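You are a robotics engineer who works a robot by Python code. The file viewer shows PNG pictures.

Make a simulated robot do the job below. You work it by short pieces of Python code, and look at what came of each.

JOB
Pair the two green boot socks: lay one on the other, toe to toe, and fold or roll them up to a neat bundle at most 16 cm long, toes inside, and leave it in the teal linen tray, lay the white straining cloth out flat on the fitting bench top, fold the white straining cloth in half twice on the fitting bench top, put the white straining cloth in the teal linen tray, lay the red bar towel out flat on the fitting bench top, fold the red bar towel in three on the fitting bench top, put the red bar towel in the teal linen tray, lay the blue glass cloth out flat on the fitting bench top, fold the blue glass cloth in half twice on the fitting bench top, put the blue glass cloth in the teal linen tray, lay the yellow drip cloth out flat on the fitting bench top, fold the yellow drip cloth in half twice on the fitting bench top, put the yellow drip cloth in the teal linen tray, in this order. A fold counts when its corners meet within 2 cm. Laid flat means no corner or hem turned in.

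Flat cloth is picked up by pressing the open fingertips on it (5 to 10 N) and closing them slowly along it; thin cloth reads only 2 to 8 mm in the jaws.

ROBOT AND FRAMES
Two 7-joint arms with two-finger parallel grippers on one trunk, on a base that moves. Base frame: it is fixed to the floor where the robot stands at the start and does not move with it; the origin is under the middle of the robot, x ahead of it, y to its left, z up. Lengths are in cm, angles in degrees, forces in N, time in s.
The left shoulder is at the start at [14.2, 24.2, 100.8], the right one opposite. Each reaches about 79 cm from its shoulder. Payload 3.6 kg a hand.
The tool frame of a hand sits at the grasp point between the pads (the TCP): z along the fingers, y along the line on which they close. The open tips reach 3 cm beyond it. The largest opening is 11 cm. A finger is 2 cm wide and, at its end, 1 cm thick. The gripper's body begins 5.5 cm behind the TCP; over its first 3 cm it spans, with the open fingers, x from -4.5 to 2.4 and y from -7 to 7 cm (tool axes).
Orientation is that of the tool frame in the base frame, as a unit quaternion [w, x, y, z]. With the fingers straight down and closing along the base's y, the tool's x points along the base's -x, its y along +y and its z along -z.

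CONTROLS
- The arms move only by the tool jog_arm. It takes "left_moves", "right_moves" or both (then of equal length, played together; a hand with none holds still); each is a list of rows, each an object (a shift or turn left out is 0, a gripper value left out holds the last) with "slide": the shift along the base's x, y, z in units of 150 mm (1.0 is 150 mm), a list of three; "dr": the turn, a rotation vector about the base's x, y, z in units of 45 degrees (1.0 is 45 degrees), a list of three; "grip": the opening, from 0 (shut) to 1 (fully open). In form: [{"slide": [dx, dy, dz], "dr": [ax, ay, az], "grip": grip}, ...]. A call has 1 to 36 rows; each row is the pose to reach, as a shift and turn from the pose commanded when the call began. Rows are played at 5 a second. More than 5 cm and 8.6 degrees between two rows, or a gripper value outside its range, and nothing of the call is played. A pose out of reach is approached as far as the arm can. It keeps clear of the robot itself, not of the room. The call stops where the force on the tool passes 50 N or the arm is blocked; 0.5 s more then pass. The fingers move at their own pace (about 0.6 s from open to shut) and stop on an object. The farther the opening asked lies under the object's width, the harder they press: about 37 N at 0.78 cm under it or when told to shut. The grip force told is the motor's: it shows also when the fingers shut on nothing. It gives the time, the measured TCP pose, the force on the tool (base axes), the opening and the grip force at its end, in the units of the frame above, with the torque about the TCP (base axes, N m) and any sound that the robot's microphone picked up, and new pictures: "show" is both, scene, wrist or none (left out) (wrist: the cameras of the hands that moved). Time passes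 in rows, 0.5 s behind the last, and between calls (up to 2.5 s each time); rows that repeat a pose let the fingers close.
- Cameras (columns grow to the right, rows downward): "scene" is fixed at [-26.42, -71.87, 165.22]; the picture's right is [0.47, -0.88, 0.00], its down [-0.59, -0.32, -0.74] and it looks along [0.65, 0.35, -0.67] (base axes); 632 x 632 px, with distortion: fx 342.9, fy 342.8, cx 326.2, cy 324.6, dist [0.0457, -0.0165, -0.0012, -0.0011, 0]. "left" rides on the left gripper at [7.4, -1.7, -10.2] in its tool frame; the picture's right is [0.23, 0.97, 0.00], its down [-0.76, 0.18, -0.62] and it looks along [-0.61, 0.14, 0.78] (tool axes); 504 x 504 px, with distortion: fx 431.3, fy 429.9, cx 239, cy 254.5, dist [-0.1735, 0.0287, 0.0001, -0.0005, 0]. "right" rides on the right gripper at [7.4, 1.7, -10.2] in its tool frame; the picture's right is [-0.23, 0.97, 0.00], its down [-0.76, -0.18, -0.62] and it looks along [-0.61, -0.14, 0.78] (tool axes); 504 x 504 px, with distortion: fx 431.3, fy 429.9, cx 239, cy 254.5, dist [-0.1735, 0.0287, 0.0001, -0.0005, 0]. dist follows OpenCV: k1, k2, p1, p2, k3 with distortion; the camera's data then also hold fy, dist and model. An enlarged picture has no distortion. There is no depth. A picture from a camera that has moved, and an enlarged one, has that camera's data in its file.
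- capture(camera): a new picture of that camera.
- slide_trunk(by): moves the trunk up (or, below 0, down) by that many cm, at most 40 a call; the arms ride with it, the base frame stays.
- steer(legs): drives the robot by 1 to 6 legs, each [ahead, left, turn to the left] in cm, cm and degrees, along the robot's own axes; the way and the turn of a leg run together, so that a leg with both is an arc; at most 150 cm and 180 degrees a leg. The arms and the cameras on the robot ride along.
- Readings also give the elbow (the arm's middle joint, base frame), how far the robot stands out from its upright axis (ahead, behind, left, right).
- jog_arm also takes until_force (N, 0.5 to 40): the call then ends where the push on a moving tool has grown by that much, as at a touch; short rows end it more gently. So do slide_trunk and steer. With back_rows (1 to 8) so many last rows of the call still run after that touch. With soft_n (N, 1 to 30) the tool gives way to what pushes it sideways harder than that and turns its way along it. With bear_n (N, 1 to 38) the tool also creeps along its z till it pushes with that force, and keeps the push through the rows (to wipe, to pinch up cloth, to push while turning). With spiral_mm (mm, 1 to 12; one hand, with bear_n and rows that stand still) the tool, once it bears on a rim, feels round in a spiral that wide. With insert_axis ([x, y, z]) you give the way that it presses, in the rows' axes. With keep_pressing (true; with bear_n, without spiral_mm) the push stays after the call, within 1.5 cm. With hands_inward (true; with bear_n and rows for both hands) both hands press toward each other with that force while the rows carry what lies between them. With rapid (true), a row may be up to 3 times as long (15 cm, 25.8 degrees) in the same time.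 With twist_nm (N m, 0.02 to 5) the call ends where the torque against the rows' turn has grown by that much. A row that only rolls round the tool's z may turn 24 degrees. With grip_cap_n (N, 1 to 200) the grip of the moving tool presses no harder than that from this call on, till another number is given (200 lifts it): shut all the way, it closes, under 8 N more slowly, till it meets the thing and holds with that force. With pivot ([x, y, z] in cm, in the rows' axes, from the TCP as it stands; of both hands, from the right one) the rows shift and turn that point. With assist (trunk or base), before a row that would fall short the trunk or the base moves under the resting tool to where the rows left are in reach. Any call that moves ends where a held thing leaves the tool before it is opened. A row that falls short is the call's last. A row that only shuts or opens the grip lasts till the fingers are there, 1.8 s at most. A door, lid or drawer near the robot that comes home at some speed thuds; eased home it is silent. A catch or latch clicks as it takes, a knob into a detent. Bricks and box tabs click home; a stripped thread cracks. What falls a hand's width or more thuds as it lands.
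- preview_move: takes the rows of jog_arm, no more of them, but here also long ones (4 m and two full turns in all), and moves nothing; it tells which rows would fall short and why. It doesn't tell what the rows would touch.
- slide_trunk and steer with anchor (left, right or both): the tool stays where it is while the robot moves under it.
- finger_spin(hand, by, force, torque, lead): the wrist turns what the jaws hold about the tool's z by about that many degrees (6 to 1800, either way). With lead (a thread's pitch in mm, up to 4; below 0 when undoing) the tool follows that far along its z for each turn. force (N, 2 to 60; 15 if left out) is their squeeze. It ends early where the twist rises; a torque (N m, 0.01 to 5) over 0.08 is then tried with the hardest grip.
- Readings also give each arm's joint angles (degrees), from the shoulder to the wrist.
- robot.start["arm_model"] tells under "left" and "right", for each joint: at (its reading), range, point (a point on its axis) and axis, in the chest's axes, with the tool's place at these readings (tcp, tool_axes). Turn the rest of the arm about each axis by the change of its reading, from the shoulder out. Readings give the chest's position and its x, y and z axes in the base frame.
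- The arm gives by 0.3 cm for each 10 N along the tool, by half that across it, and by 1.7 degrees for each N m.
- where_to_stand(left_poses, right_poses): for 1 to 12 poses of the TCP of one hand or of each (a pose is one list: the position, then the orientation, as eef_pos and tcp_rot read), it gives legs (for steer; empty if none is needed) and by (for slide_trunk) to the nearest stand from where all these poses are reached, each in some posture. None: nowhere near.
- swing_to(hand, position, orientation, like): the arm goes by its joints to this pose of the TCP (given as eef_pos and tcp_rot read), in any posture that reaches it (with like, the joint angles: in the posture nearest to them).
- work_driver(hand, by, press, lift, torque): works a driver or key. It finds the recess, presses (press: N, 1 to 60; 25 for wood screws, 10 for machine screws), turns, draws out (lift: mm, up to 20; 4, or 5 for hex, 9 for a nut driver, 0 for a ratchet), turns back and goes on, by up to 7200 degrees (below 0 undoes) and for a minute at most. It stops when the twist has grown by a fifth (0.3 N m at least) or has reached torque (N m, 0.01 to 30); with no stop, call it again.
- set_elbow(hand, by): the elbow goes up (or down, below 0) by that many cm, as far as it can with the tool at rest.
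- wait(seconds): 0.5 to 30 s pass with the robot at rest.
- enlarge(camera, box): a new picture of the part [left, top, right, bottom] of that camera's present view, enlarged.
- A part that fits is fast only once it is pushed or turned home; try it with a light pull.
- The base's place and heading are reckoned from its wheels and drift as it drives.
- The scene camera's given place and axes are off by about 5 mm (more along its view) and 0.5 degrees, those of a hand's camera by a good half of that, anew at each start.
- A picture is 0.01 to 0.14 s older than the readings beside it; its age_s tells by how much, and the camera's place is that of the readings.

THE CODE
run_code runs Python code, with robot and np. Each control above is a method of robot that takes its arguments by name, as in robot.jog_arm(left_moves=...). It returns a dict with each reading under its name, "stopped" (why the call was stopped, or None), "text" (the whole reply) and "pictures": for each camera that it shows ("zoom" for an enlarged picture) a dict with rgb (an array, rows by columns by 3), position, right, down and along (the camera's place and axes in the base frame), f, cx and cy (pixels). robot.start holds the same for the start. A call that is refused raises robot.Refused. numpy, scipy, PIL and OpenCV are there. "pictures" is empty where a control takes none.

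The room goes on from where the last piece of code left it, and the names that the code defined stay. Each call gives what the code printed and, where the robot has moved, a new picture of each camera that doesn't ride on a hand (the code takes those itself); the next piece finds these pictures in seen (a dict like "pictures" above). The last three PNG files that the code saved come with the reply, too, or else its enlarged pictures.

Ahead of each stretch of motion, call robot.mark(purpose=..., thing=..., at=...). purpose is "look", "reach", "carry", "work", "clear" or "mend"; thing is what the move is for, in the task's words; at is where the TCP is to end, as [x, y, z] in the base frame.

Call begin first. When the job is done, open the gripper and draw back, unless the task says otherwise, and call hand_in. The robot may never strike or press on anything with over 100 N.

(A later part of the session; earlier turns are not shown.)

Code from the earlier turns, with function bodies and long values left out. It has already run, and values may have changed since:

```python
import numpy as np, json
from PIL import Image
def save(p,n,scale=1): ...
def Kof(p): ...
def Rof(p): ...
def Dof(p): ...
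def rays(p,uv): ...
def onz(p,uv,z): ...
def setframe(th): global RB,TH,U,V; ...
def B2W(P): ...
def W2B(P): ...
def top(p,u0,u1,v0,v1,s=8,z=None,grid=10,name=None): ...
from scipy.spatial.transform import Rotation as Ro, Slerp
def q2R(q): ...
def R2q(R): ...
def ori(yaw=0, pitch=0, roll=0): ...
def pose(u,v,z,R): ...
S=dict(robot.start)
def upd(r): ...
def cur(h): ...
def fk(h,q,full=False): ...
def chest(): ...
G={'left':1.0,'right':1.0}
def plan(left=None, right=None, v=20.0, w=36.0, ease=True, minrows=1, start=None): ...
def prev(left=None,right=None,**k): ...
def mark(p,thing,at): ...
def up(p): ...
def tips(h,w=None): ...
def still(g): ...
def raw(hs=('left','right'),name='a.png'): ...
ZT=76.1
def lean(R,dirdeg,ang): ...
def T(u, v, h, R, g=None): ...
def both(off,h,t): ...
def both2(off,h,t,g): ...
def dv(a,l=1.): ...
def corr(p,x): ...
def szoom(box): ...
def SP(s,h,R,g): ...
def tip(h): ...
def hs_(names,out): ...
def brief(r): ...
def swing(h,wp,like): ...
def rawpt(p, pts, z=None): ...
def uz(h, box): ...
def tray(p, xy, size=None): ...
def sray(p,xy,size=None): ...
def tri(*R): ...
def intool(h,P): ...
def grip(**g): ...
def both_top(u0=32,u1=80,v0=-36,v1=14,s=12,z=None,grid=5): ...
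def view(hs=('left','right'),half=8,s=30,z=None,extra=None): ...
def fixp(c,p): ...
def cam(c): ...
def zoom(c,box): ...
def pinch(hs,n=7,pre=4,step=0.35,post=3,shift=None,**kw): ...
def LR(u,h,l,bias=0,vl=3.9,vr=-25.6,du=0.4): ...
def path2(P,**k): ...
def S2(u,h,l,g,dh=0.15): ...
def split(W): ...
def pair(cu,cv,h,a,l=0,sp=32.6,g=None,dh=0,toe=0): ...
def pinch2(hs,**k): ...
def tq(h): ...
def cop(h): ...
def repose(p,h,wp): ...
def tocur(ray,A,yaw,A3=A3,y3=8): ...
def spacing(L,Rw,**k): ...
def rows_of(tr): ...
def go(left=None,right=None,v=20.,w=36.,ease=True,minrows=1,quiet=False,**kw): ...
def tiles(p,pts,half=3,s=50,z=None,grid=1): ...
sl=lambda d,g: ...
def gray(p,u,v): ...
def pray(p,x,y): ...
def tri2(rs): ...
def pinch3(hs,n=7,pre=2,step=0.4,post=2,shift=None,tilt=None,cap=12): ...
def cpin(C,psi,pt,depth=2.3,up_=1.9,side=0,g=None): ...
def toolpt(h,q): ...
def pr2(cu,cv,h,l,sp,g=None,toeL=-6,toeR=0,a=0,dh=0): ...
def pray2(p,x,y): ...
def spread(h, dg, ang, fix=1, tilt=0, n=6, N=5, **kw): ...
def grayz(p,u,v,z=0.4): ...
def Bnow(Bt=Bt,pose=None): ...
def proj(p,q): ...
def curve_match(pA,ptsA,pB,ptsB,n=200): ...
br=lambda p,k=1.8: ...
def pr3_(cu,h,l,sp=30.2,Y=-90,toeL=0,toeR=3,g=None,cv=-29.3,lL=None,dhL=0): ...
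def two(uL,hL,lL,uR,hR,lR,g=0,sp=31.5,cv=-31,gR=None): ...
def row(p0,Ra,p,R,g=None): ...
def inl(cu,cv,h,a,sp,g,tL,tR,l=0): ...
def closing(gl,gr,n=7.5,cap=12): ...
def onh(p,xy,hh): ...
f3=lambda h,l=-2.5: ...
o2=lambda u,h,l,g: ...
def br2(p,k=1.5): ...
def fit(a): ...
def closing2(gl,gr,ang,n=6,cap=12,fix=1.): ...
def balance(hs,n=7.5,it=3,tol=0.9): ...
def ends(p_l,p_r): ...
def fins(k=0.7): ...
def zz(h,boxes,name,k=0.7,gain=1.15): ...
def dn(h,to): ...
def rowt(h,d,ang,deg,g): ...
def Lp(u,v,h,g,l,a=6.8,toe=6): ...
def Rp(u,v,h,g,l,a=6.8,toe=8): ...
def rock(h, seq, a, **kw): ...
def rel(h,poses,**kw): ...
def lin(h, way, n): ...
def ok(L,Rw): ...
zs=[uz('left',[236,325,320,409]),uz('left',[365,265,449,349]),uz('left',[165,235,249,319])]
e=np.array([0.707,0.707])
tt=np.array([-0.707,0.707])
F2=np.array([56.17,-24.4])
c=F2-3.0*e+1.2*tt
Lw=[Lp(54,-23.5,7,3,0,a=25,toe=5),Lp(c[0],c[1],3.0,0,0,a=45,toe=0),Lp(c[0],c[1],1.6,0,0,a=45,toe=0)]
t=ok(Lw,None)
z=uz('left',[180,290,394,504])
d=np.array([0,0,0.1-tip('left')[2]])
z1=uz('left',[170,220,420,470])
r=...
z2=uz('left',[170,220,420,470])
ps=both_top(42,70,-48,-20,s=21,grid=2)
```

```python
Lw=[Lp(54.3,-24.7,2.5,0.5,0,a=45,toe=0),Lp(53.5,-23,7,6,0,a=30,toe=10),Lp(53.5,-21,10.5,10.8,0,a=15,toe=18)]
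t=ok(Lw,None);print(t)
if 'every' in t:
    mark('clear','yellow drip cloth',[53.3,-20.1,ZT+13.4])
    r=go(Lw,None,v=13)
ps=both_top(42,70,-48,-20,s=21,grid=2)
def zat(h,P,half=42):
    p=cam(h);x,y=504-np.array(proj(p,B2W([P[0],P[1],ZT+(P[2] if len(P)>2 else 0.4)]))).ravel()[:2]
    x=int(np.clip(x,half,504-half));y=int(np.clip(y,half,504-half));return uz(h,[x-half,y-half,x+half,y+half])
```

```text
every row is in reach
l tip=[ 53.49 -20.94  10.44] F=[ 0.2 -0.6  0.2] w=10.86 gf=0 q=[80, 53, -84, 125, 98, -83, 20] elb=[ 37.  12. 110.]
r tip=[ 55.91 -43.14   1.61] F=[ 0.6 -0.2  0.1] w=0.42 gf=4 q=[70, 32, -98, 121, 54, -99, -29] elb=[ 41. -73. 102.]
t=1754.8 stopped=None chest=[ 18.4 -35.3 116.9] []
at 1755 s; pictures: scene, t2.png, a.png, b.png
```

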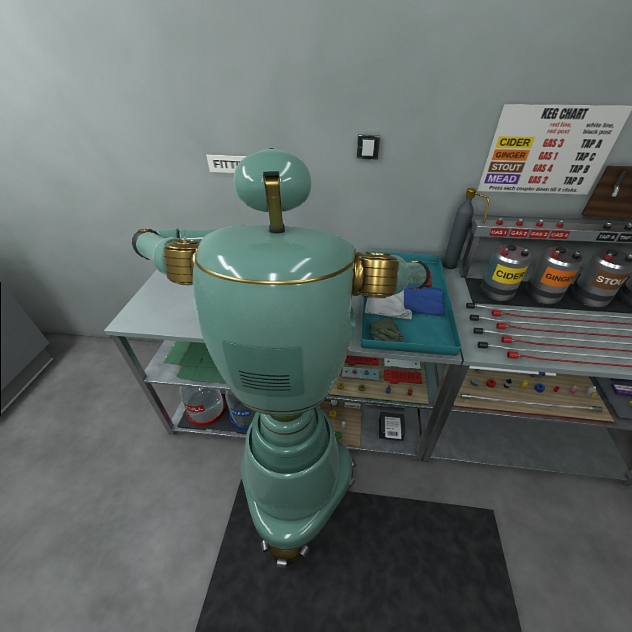

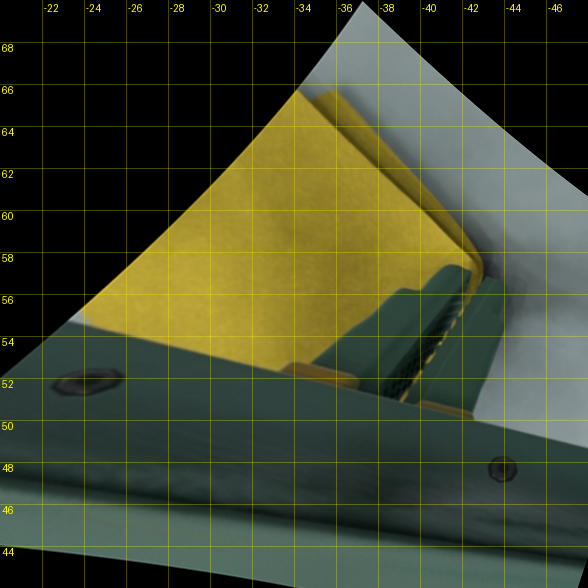

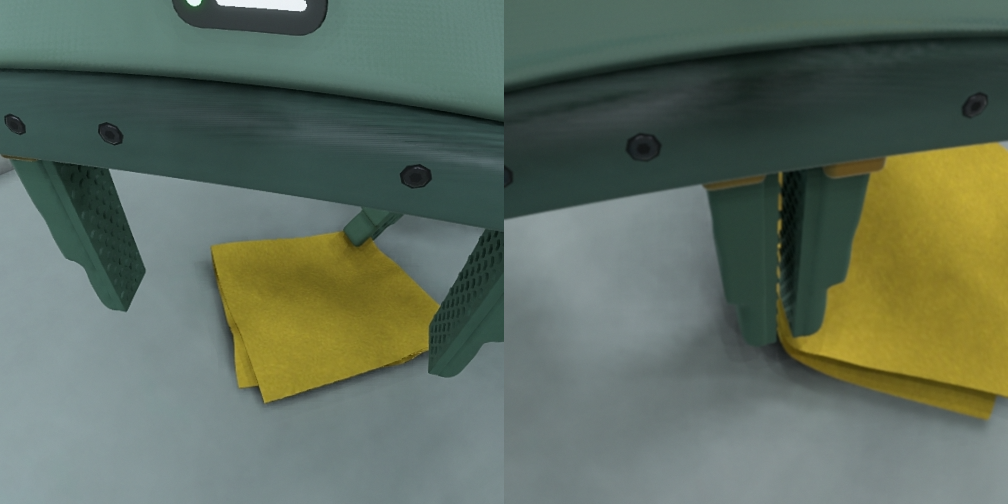

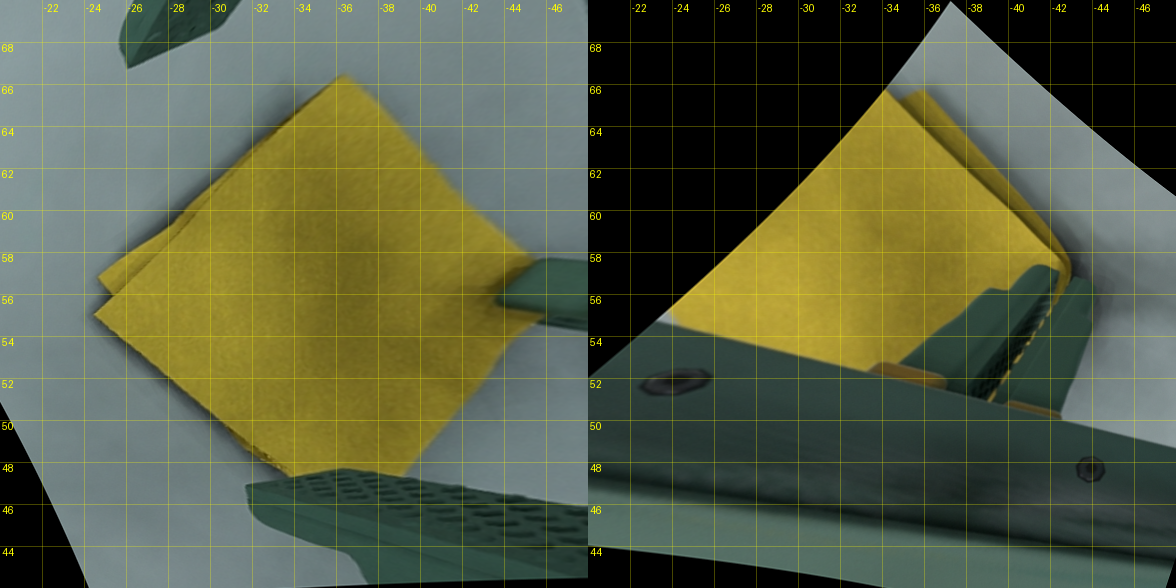

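```python
Rw=[Rp(56,-40.5,5.5,None,13,a=77,toe=-33),Rp(56,-36.5,11.5,None,8,a=83,toe=-39),Rp(56,-33.5,18,None,2,a=86,toe=-42),Rp(56,-34,24,None,0,a=86,toe=-42)]
Lw=[Lp(54,-18,11,10.8,0,a=10,toe=28),Lp(54.5,-16,11.5,10.8,0,a=5,toe=40),Lp(55,-15.5,12,10.8,0,a=0,toe=50),Lp(55,-17,12.5,10.8,0,a=0,toe=58)]
t=ok(Lw,Rw);print(t)
if 'every' in t:
    mark('mend','yellow drip cloth',[54,-34,ZT+26.2])
    r=go(Lw,Rw,v=11,w=30)
p=cam('left')
def zat(h,p,P,half=42):
    x,y=proj(p,P);x=int(np.clip(x,half,504-half));y=int(np.clip(y,half,504-half));return uz(h,[x-half,y-half,x+half,y+half])
Image.fromarray(np.hstack([up(p),up(cam('right'))])).save('b.png')
zs=[zat('left',p,(56,-34,6.5),50),zat('left',p,(47,-34,14.5),50),zat('left',p,(65,-33,16),50)]
Image.fromarray(np.clip((np.hstack([up(z) for z in zs])/255)**0.65*1.2*255,0,255).astype(np.uint8)).save('a.png')
print(W2B(p['position']))
```

```text
every row is in reach
l tip=[ 55.06 -16.93  12.45] F=[ 0.  -0.2  0.5] w=10.86 gf=0 q=[55, 67, -63, 107, 143, -62, -62] elb=[ 27.  17. 107.]
r tip=[ 56.13 -33.88  23.9 ] F=[ 0.2  0.6 -1.5] w=0.42 gf=4 q=[106, 6, -94, 123, 106, -136, -12] elb=[ 48. -60. 120.]
t=1758.4 stopped=None chest=[ 18.4 -35.3 117. ] []
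[53.66 -1.76 89.34]
at 1759 s; pictures: scene, b.png, a.png
```

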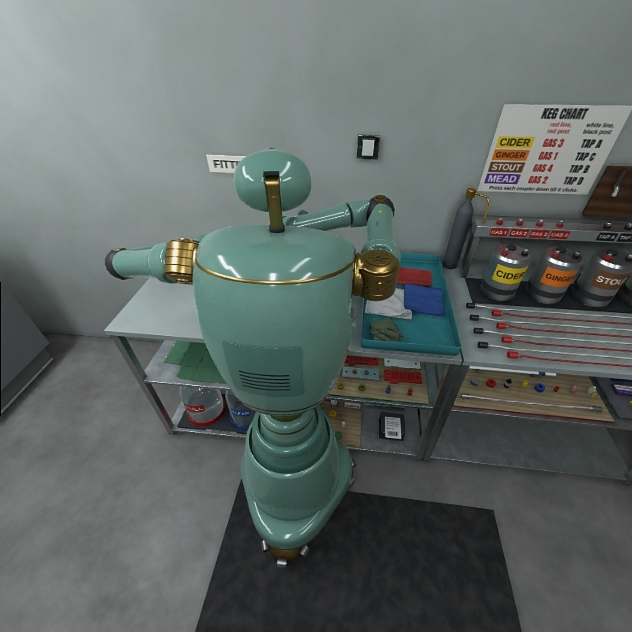

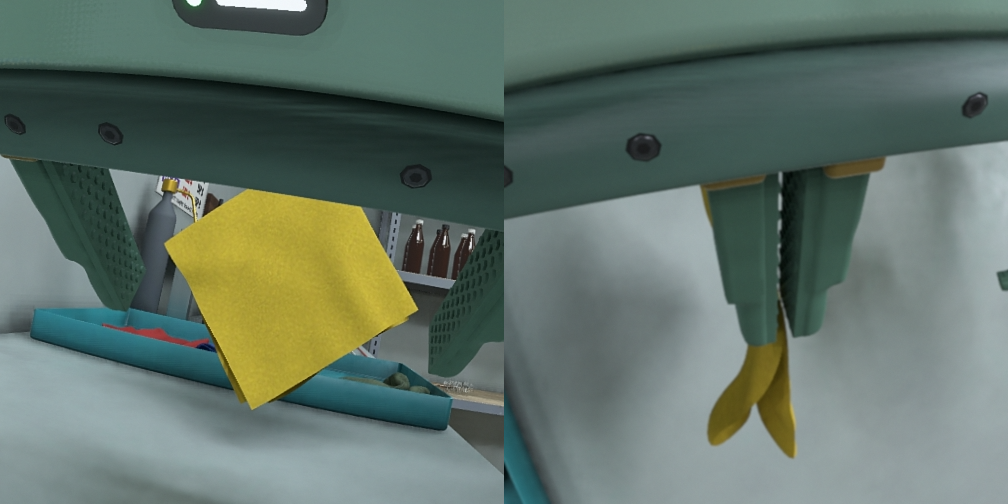

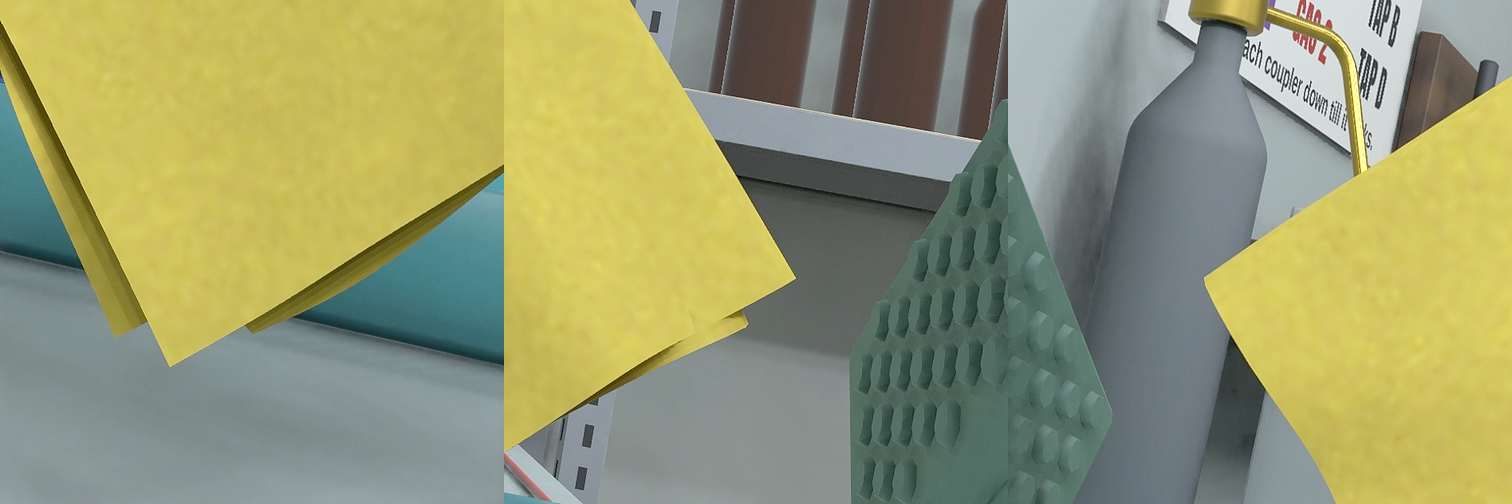

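```python
def onv(p,xy,size,v):
    o,d=tray(p,xy,size);o=np.array(o,float);d=np.array(d,float);return o+d*(v-o[1])/d[1]
o,d=tray(zs[1],(795-504,280),504);print(o,d)
```

```text
[53.65 -1.75 89.34] [-0.22 -0.97  0.03]
at 1759 s; pictures: none, as the robot has not moved
```

```python
A=onv(zs[1],(795-504,280),504,-34.3)-[0,0,ZT];I_=onv(zs[1],(747-504,322),504,-34.3)-[0,0,ZT];Cc=onv(zs[0],(170,366),504,-33.5)-[0,0,ZT];Ff=onv(zs[2],(1205-1008,278),504,-33)-[0,0,ZT]
E=onv(zs[1],(632-504,0),504,-34.2)-[0,0,ZT]
print(A.round(2),I_.round(2),Cc.round(2),Ff.round(2),E.round(2),tip('right').round(2))
print('crease slope',np.degrees(np.arctan2(E[2]-A[2],E[0]-A[0])),'side edge',np.degrees(np.arctan2(A[2]-Cc[2],Cc[0]-A[0])))
for cu,cv in((48,-41),(50,-41),(52,-40)):
    Rw=[Rp(54,-37,23.5,None,0,a=45,toe=-42),Rp(cu,cv,22.5,None,0,a=0,toe=-42),Rp(cu,cv,22.5,None,0,a=0,toe=-42)]
    Lw=[Lp(53,-20,16,6,0,a=0,toe=56),Lp(cu,cv+13,19,4.5,0,a=0,toe=54),Lp(cu,cv+8.3,14.8,4.5,0,a=0,toe=54)]
    print(cu,cv,ok(Lw,Rw)[:200])
```

```text
[ 46.22 -34.3   14.17] [ 46.83 -34.3   13.39] [ 56.87 -33.5    4.63] [ 65.93 -33.    15.51] [ 49.37 -34.2   18.04] [ 56.13 -33.88  23.9 ]
crease slope 50.92842243941939 side edge 41.845683834615166
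48 -41 every row is in reach
50 -41 every row is in reach
52 -40 every row is in reach
at 1759 s; pictures: scene
```

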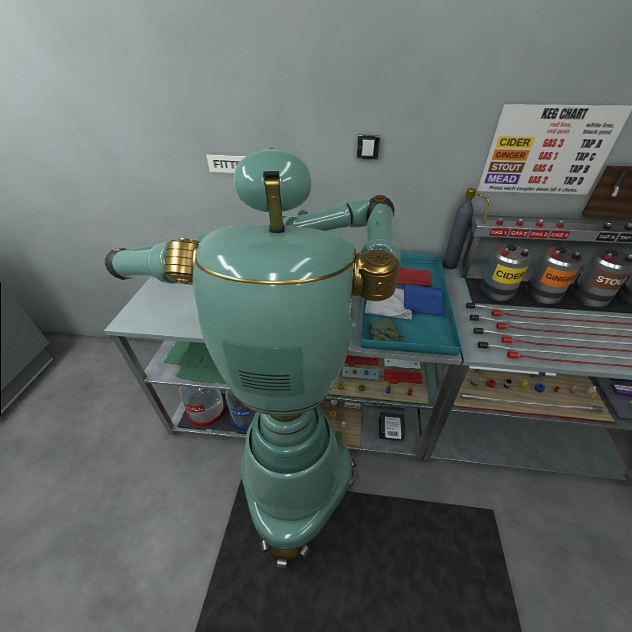

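```python
Rw=[Rp(54,-37,23.5,None,0,a=45,toe=-42),Rp(50.5,-40.6,22.6,None,0,a=5,toe=-42),Rp(50,-41,22.5,None,0,a=0,toe=-42)]
Lw=[Lp(53,-18.5,15,8,0,a=0,toe=57),Lp(50.5,-23,17.5,5.5,0,a=0,toe=55),Lp(50,-28.2,16.8,5,0,a=0,toe=55)]
t=ok(Lw,Rw);print(t)
if 'every' in t:
    mark('reach','yellow drip cloth',[50,-31.7,ZT+14.3])
    r=go(Lw,Rw,v=11,w=30)
pl=cam('left');pr=cam('right')
Image.fromarray(np.hstack([up(pl),up(pr)])).save('b.png')
z=uz('left',[150,180,400,430]);Image.fromarray(np.clip((up(z)/255)**0.65*1.2*255,0,255).astype(np.uint8)).resize((756,756),Image.LANCZOS).save('a.png')
print(W2B(pl['position'])-[0,0,ZT],proj(pl,(50,-31.1,12.77)),proj(pl,(50,-41,22.5)),proj(pl,(50,-41.7,3.2)))
```

```text
every row is in reach
l tip=[ 50.   -27.81  17.05] F=[ 0.1 -0.1 -0.6] w=5.02 gf=0 q=[65, 60, -71, 128, 114, -50, -28] elb=[ 31.  15. 107.]
r tip=[ 49.74 -40.92  22.61] F=[-0.5  0.5  0.2] w=0.41 gf=4 q=[130, -11, -120, 96, 162, -121, 42] elb=[ 44. -51. 131.]
t=1764.1 stopped=None chest=[ 18.5 -35.5 117.2] []
[ 48.68 -12.76  18.54] [264. 406.] [311. 217.] [257. 492.]
at 1765 s; pictures: scene, b.png, a.png
```

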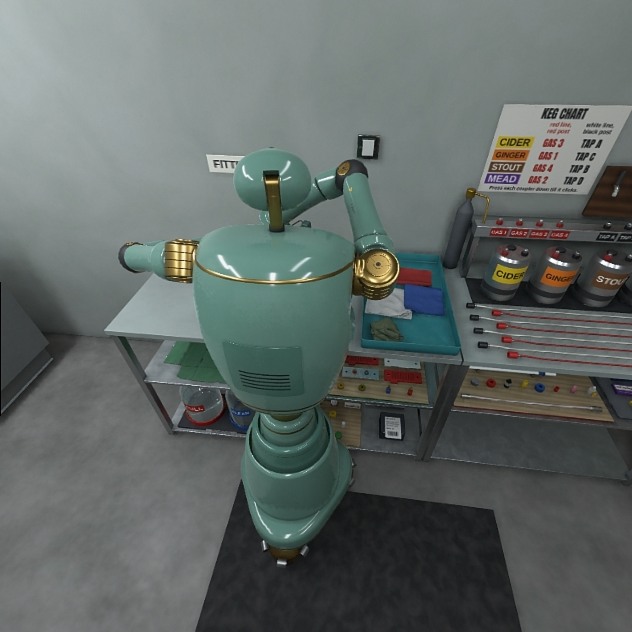

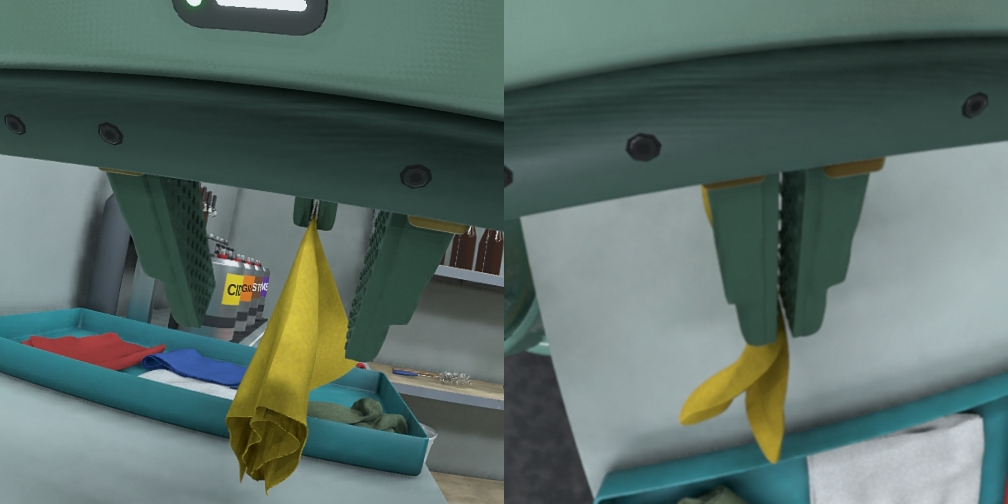

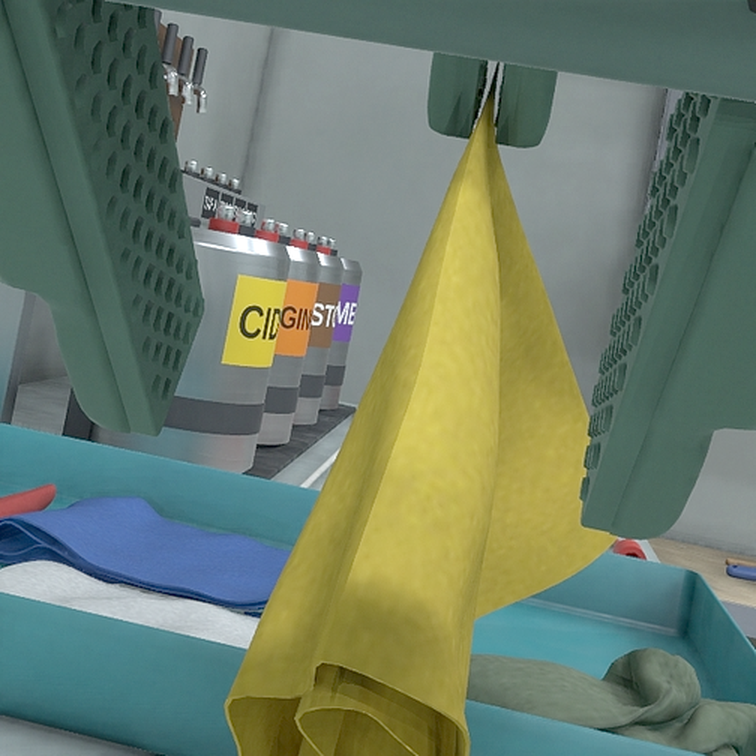

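```python
z=uz('left',[210,384,330,504]);Image.fromarray(np.clip((up(z)/255)**0.55*1.25*255,0,255).astype(np.uint8)).resize((1008,1008),Image.LANCZOS).save('a.png')
print(S['right_joint angles'])
```

```text
[130.0, -11.2, -119.8, 96.3, 162.3, -121.2, 42.2]
at 1765 s; pictures: a.png
```

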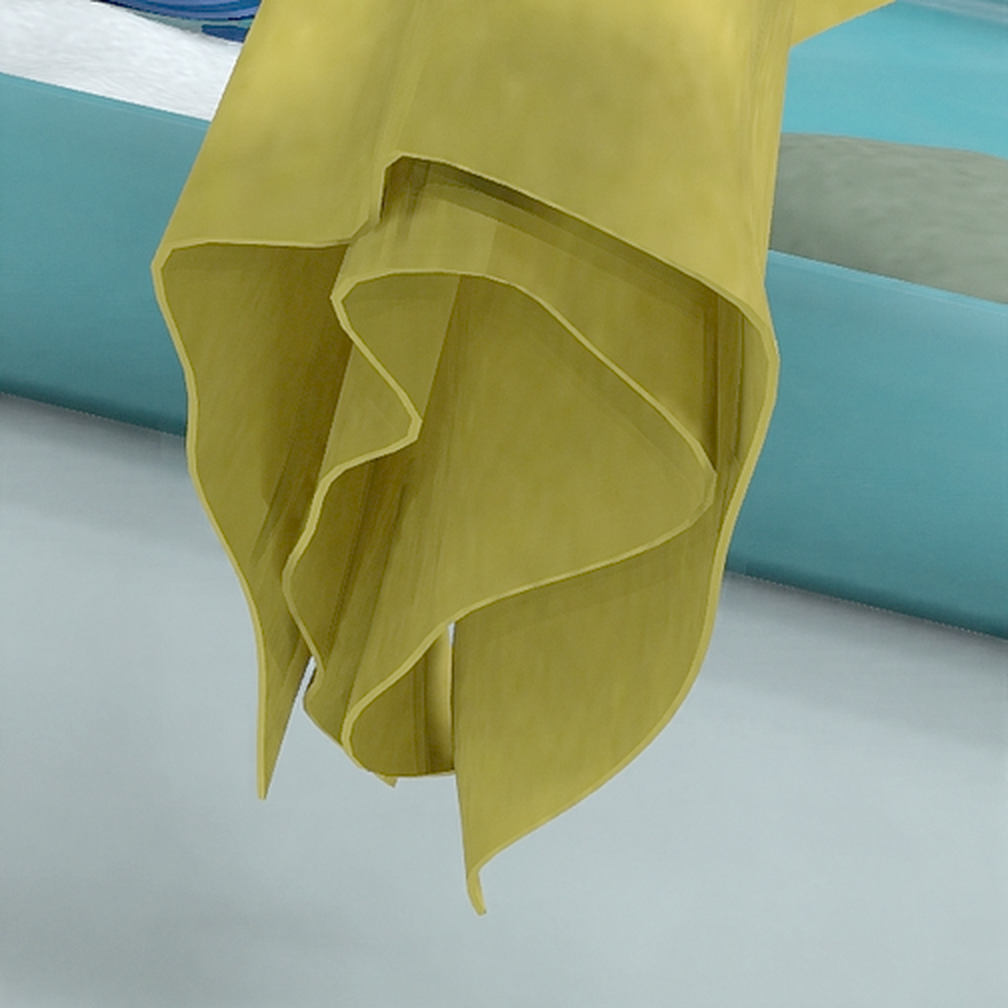

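```python
Lw=[Lp(49.9,-31.0,14.75,5.5,0,a=0,toe=55),Lp(49.9,-34.0,12.65,5.5,0,a=0,toe=55)]
P=lin('left',Lw,[3,4]);gs=[5.1,4.7,4.3,3.9,3.5,3.1,2.7,2.3,1.9,1.5,1.5]
P=[(p,R,5.5/11) for p,R,g in P]+[(P[-1][0],P[-1][1],g/11) for g in gs]
rows=rel('left',P);t=robot.preview_move(left_moves=rows)['text'];print(t)
if 'every' in t:
    r=upd(robot.jog_arm(left_moves=rows));G['left']=1.5/11;brief(r)
pl=cam('left');pr=cam('right')
Image.fromarray(np.hstack([up(pl),up(pr)])).save('b.png')
z=uz('left',[170,280,380,490]);Image.fromarray(np.clip((up(z)/255)**0.55*1.25*255,0,255).astype(np.uint8)).resize((900,900),Image.LANCZOS).save('a.png')
```

```text
every row is in reach
l tip=[ 49.73 -34.16  12.51] F=[-0.2  0.3  0.2] w=1.41 gf=0 q=[62, 48, -76, 123, 96, -46, -19] elb=[ 35.  10. 103.]
r tip=[ 49.77 -40.98  22.63] F=[-0.8  0.1 -0.4] w=0.41 gf=4 q=[130, -11, -120, 96, 162, -121, 42] elb=[ 44. -51. 131.]
t=1774.7 stopped=None chest=[ 18.5 -35.5 117.2] ['left_mean force: [0.01, 0.04, -0.01]', 'right_mean force: [0.02, 0.07, -0.24]']
at 1775 s; pictures: scene, b.png, a.png
```

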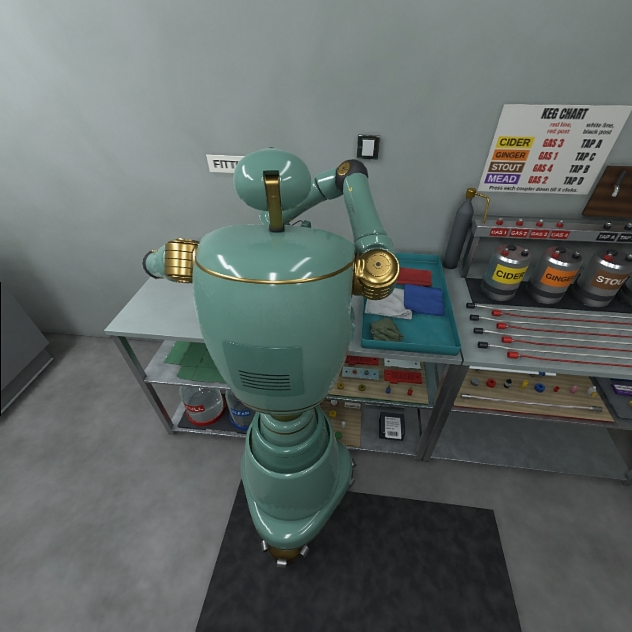

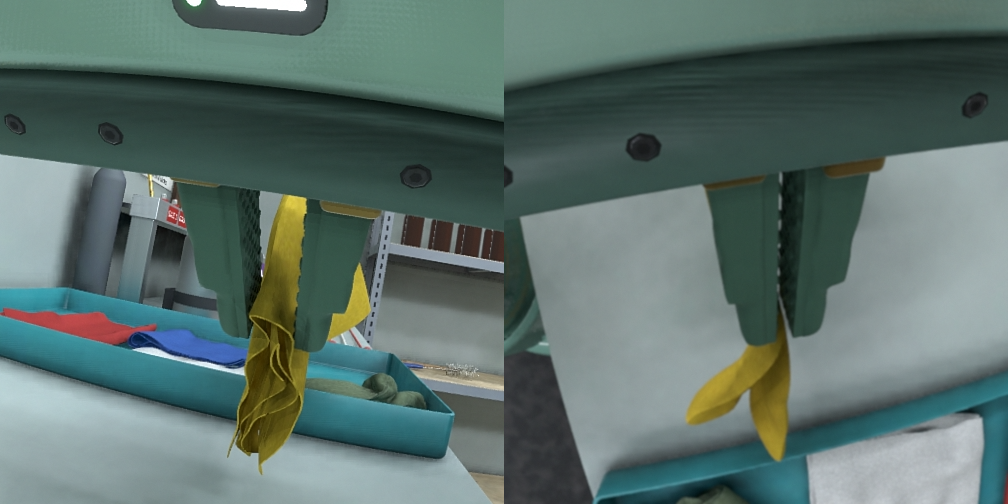

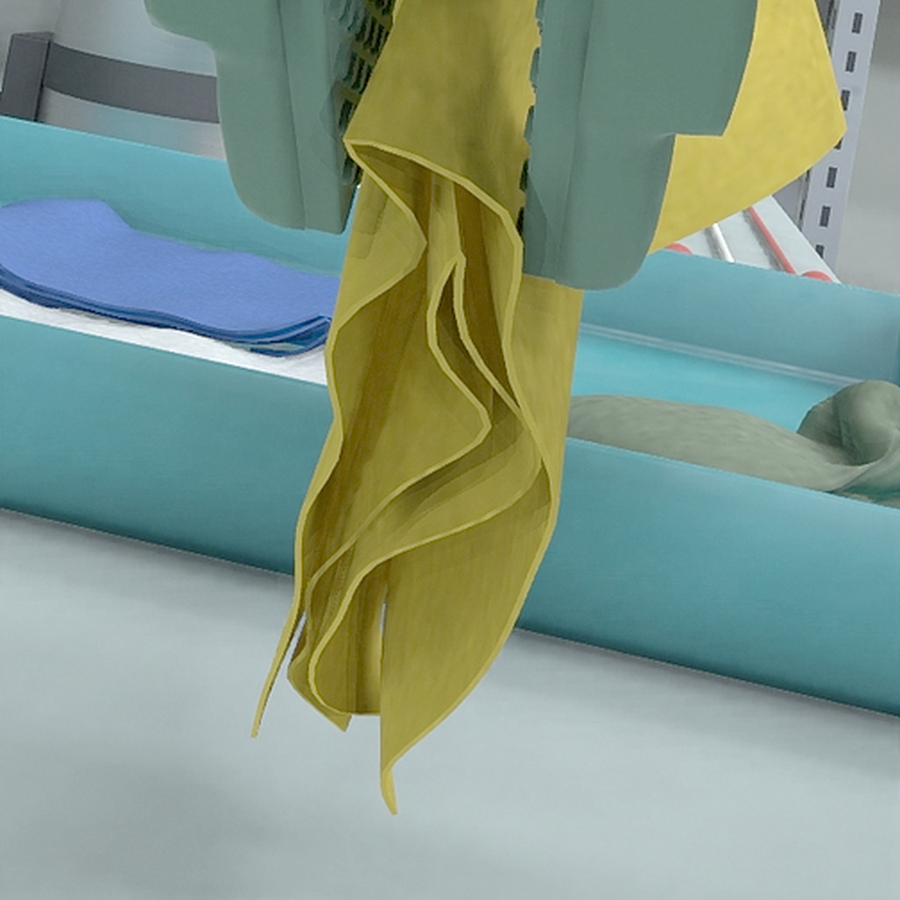

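```python
zt=W2B(cur('left')[1].apply([0,0,1.]))
rows=[sl(zt*0.4,1.75/11),sl(zt*0.9,1.75/11),sl(zt*1.0,1.4/11),sl(zt*1.0,1.4/11),sl(zt*1.0,1.05/11),sl(zt*1.0,1.05/11)]
r=upd(robot.jog_arm(left_moves=rows));G['left']=1.05/11;brief(r)
z1=uz('left',[170,280,380,490])
if r['left_grasp_force']<3:
    r=upd(robot.jog_arm(left_moves=[still(0.74/11)]*2));G['left']=0.74/11;brief(r)
z2=uz('left',[170,280,380,490])
Image.fromarray(np.clip((np.hstack([up(z1),up(z2)])/255)**0.55*1.25*255,0,255).astype(np.uint8)).resize((1500,750),Image.LANCZOS).save('a.png')
```

```text
l tip=[ 49.71 -35.21  11.93] F=[1.3 0.3 0.8] w=1.02 gf=0 q=[61, 46, -77, 122, 94, -45, -18] elb=[ 35.  10. 103.]
r tip=[ 49.77 -40.98  22.63] F=[-0.3  0.6  1. ] w=0.41 gf=4 q=[130, -11, -120, 96, 162, -121, 42] elb=[ 44. -51. 131.]
t=1777.2 stopped=None chest=[ 18.5 -35.5 117.2] ['left_mean force: [0.11, 0.21, -0.32]', 'right_mean force: [-0.04, 0.0, -0.19]']
l tip=[ 49.86 -35.12  11.99] F=[-0.2  0.3  0.6] w=0.75 gf=0 q=[61, 46, -77, 122, 93, -45, -17] elb=[ 35.   9. 103.]
r tip=[ 49.77 -40.98  22.63] F=[ 0.2 -0.3 -0.4] w=0.41 gf=3 q=[130, -11, -120, 96, 162, -121, 42] elb=[ 44. -51. 131.]
t=1778.2 stopped=None chest=[ 18.5 -35.5 117.2] ['left_mean force: [0.31, 0.02, 0.16]', 'right_mean force: [-0.13, -0.06, 0.16]']
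at 1778 s; pictures: scene, a.png
```

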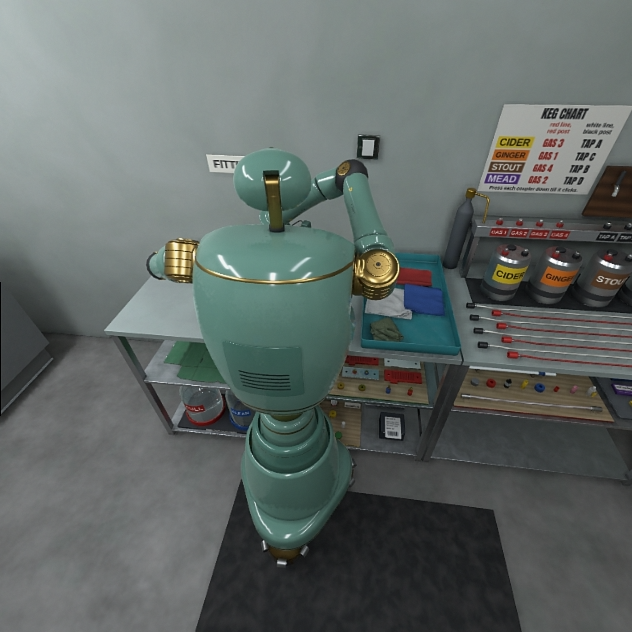

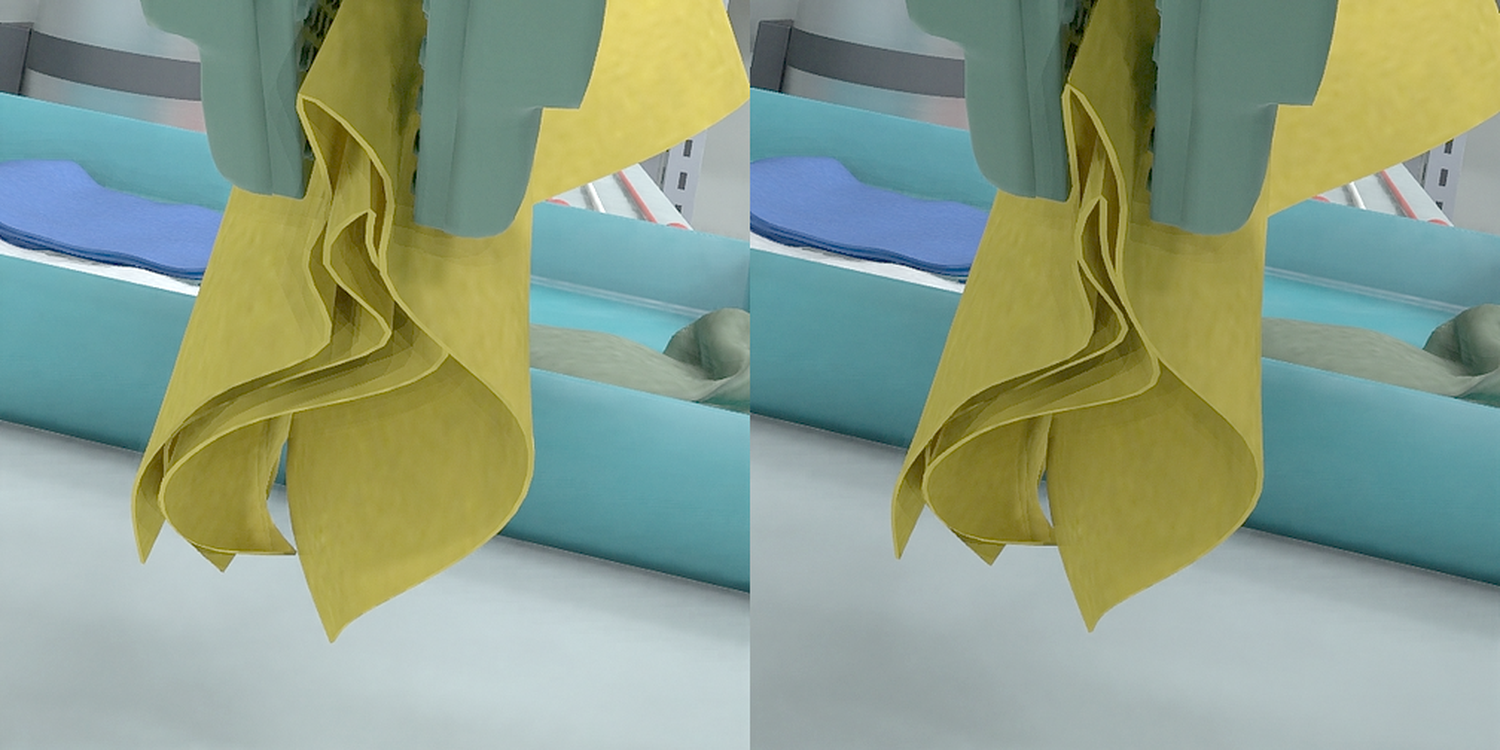

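```python
print(G, tip('left'),tip('right'))
pl=cam('left');pr=cam('right')
Image.fromarray(np.hstack([up(pl),up(pr)])).save('a.png')
fins()
```

```text
{'left': 0.06727272727272728, 'right': 0.034545454545454546} [ 49.86 -35.12  11.99] [ 49.77 -40.98  22.63]
at 1779 s; pictures: a.png, c.png
```

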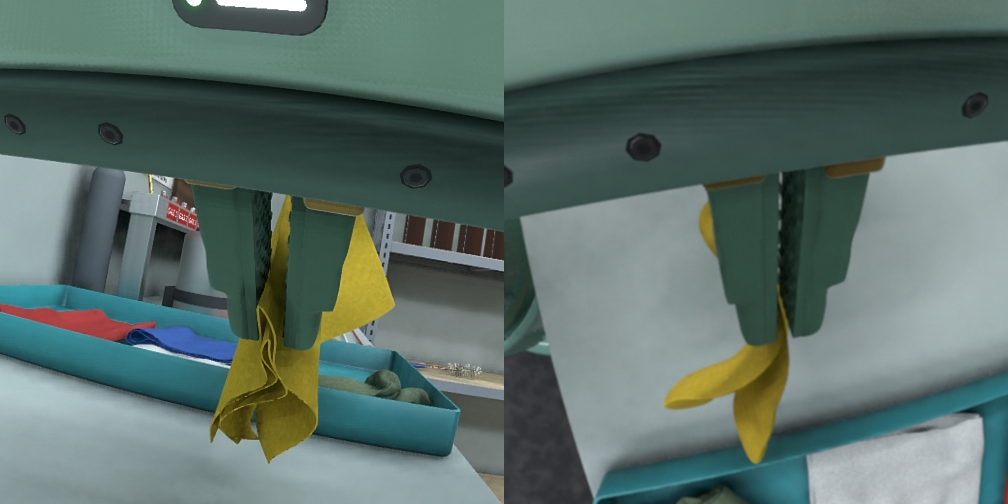

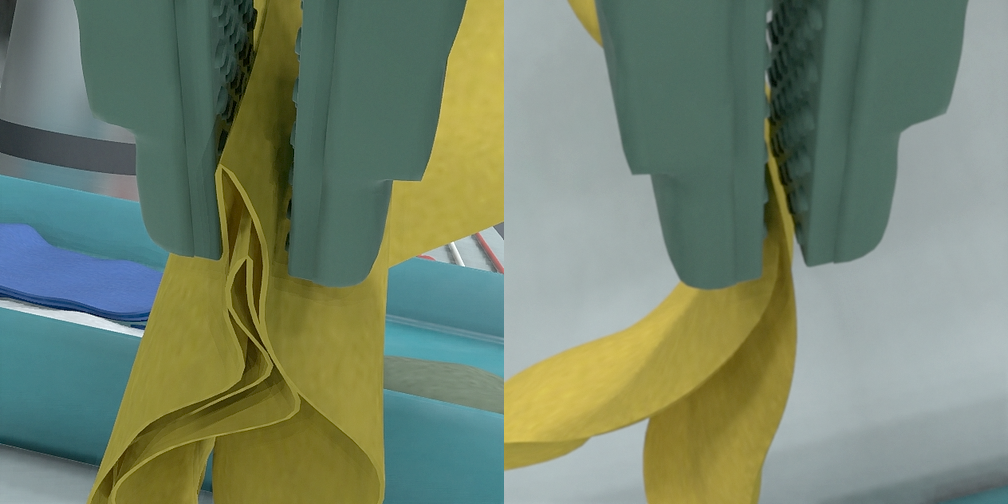

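```python
mark('reach','yellow drip cloth',W2B(cur('left')[0]))
r=upd(robot.jog_arm(left_moves=[still(0.42/11)]*2));G['left']=0.42/11;brief(r)
pl=cam('left');pr=cam('right')
Image.fromarray(np.hstack([up(pl),up(pr)])).save('a.png')
fins()
```

```text
l tip=[ 49.7  -35.17  11.97] F=[-0.4 -0.   0.6] w=0.45 gf=0 q=[61, 46, -77, 122, 94, -45, -18] elb=[ 35.  10. 103.]
r tip=[ 49.84 -41.08  22.62] F=[-0.4 -0.1 -0.8] w=0.41 gf=3 q=[130, -11, -120, 96, 162, -121, 42] elb=[ 44. -51. 131.]
t=1779.9 stopped=None chest=[ 18.5 -35.5 117.2] ['left_mean force: [-0.14, 0.1, -0.08]', 'right_mean force: [0.05, -0.24, -0.09]']
at 1781 s; pictures: scene, a.png, c.png
```

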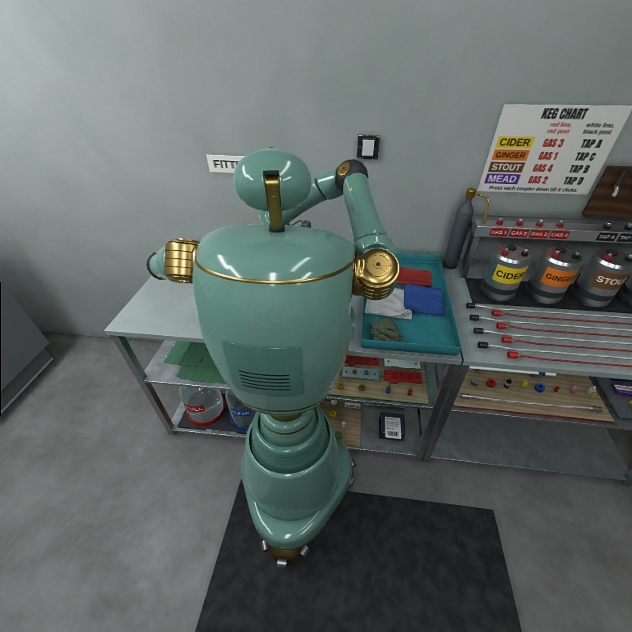

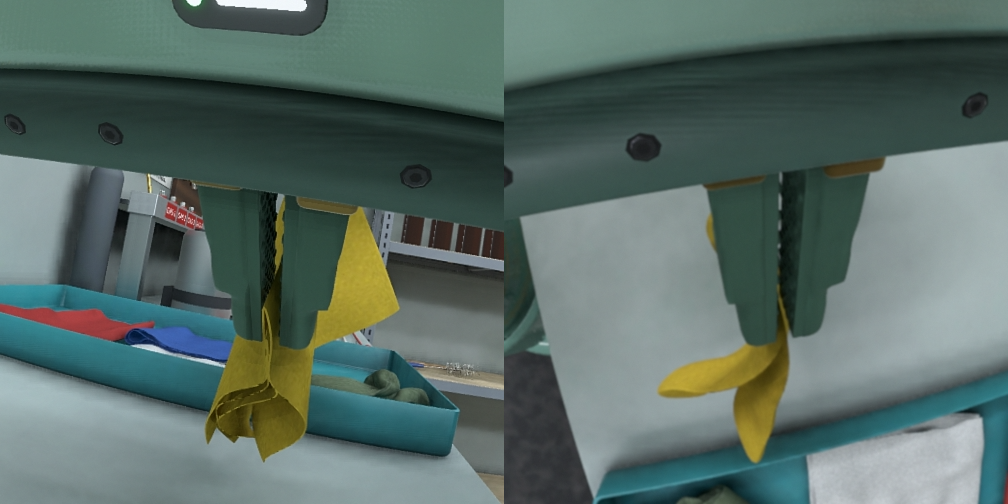

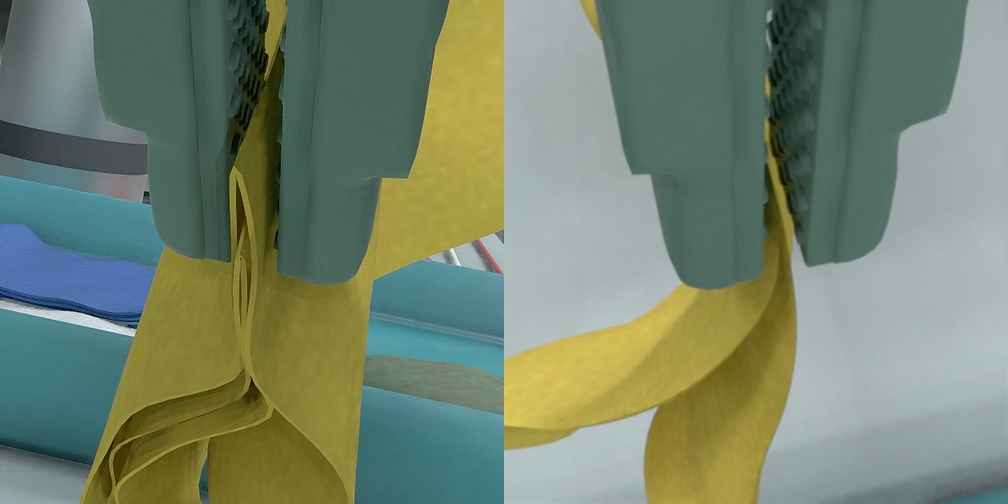

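```python
r=upd(robot.jog_arm(left_moves=[still(0.32/11)]*2));G['left']=0.32/11;brief(r)
pl=cam('left');pr=cam('right')
Image.fromarray(np.hstack([up(pl),up(pr)])).save('a.png')
fins()
```

```text
l tip=[ 49.7  -35.15  11.96] F=[ 0.8  0.1 -0.7] w=0.38 gf=5 q=[61, 46, -77, 122, 94, -46, -18] elb=[ 35.   9. 103.]
r tip=[ 49.84 -41.07  22.62] F=[0.1 0.4 1.2] w=0.41 gf=4 q=[130, -11, -120, 96, 162, -121, 42] elb=[ 44. -51. 131.]
t=1781.6 stopped=None chest=[ 18.5 -35.5 117.2] ['left_mean force: [0.22, 0.33, -0.02]', 'right_mean force: [-0.05, 0.04, -0.1]']
at 1782 s; pictures: scene, a.png, c.png
```

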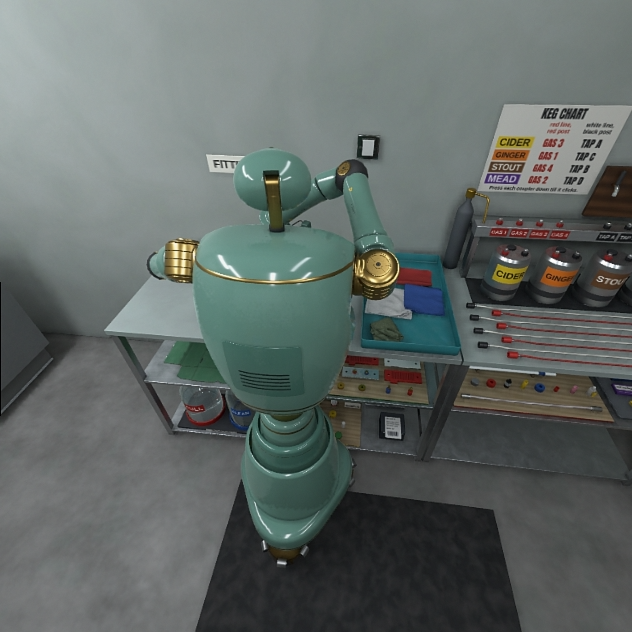

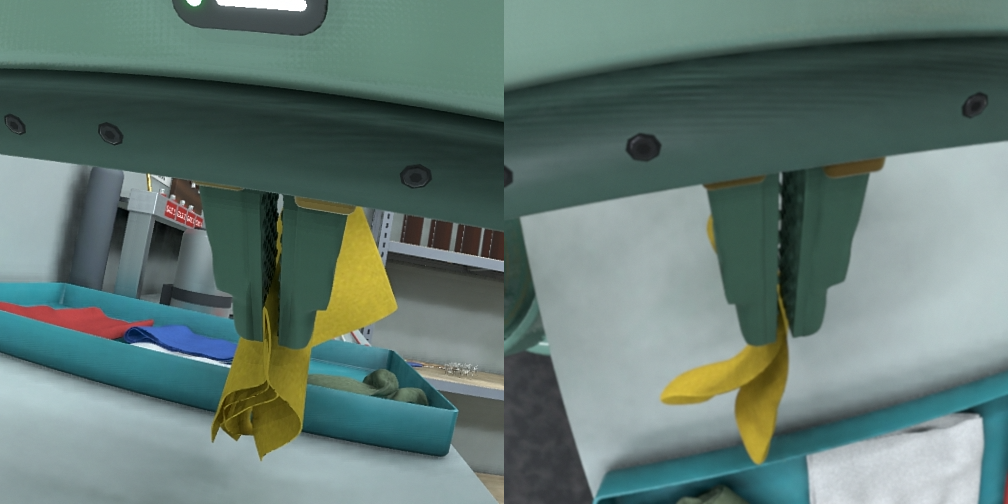

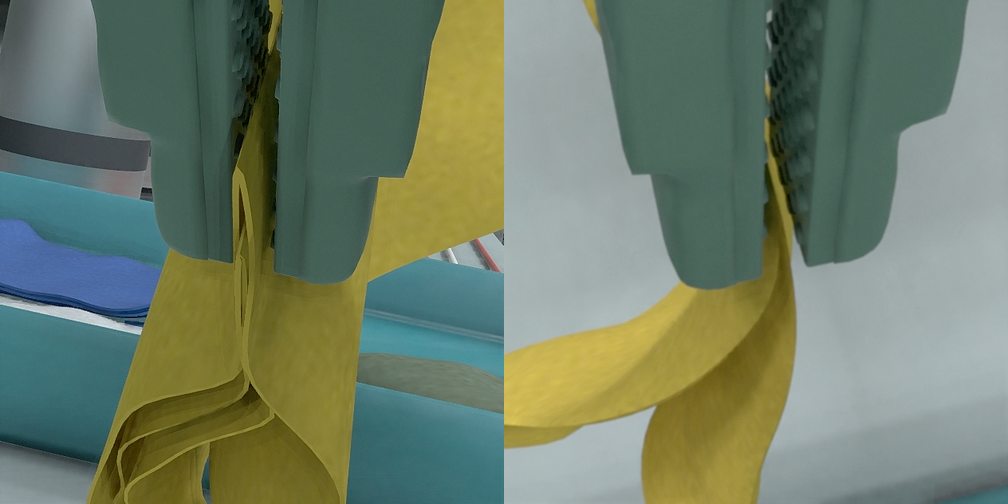

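```python
tL,tR=tip('left'),tip('right');RL,RR=cur('left')[1],cur('right')[1]
c0=(tL+tR)/2;print(c0,np.linalg.norm(tL-tR))
ax=B2W([1,0,0])
def rig(f,ang,c1,shr=0.15,l=0):
    Q=Ro.from_rotvec(ax*np.radians(ang*f));Ql=lean(Ro.identity(),0,l*f+1e-6);Q=Ql*Q
    c=c0+(np.array(c1)-c0)*f;k=1-shr*f/np.linalg.norm(tL-tR)
    a=c+W2B(Q.apply(B2W(tL-c0)))*k;b=c+W2B(Q.apply(B2W(tR-c0)))*k
    return T(*a,Q*RL,None),T(*b,Q*RR,None)
W=[rig(f,53,(44,-38,17),l=-12) for f in np.linspace(0,1,7)[1:]]
L,Rw=split(W)
for p,R,g in (L[-1],Rw[-1]):print((p+W2B(R.apply([0,0,3.]))-[0,0,ZT]).round(2),W2B(R.apply([0,0,1.])).round(2))
t=prev(L,Rw)
if 'every' in t:
    mark('carry','yellow drip cloth',(L[-1][0]+Rw[-1][0])/2)
    r=go(L,Rw,v=10,w=22)
    pl=cam('left');pr=cam('right')
    Image.fromarray(np.hstack([up(pl),up(pr)])).save('a.png')
    fins()
```

```text
[ 49.77 -38.11  17.29] 12.191059458862654
[ 43.76 -32.04  16.2 ] [-0.21 -0.04 -0.98]
[ 44.24 -43.96  17.8 ] [-0.21  0.19 -0.96]
9 rows: every row is in reach
l tip=[ 43.84 -32.02  16.07] F=[-0.1 -0.4 -0.1] w=0.38 gf=5 q=[105, 20, -99, 121, 128, -93, 36] elb=[ 46.  -3. 119.]
r tip=[ 44.11 -43.88  17.66] F=[ 0.3 -0.3 -0.8] w=0.41 gf=3 q=[104, 39, -97, 131, 126, -88, 27] elb=[ 43. -77. 118.]
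t=1786.0 stopped=None chest=[ 18.6 -35.4 117. ] []
at 1786 s; pictures: scene, a.png, c.png
```

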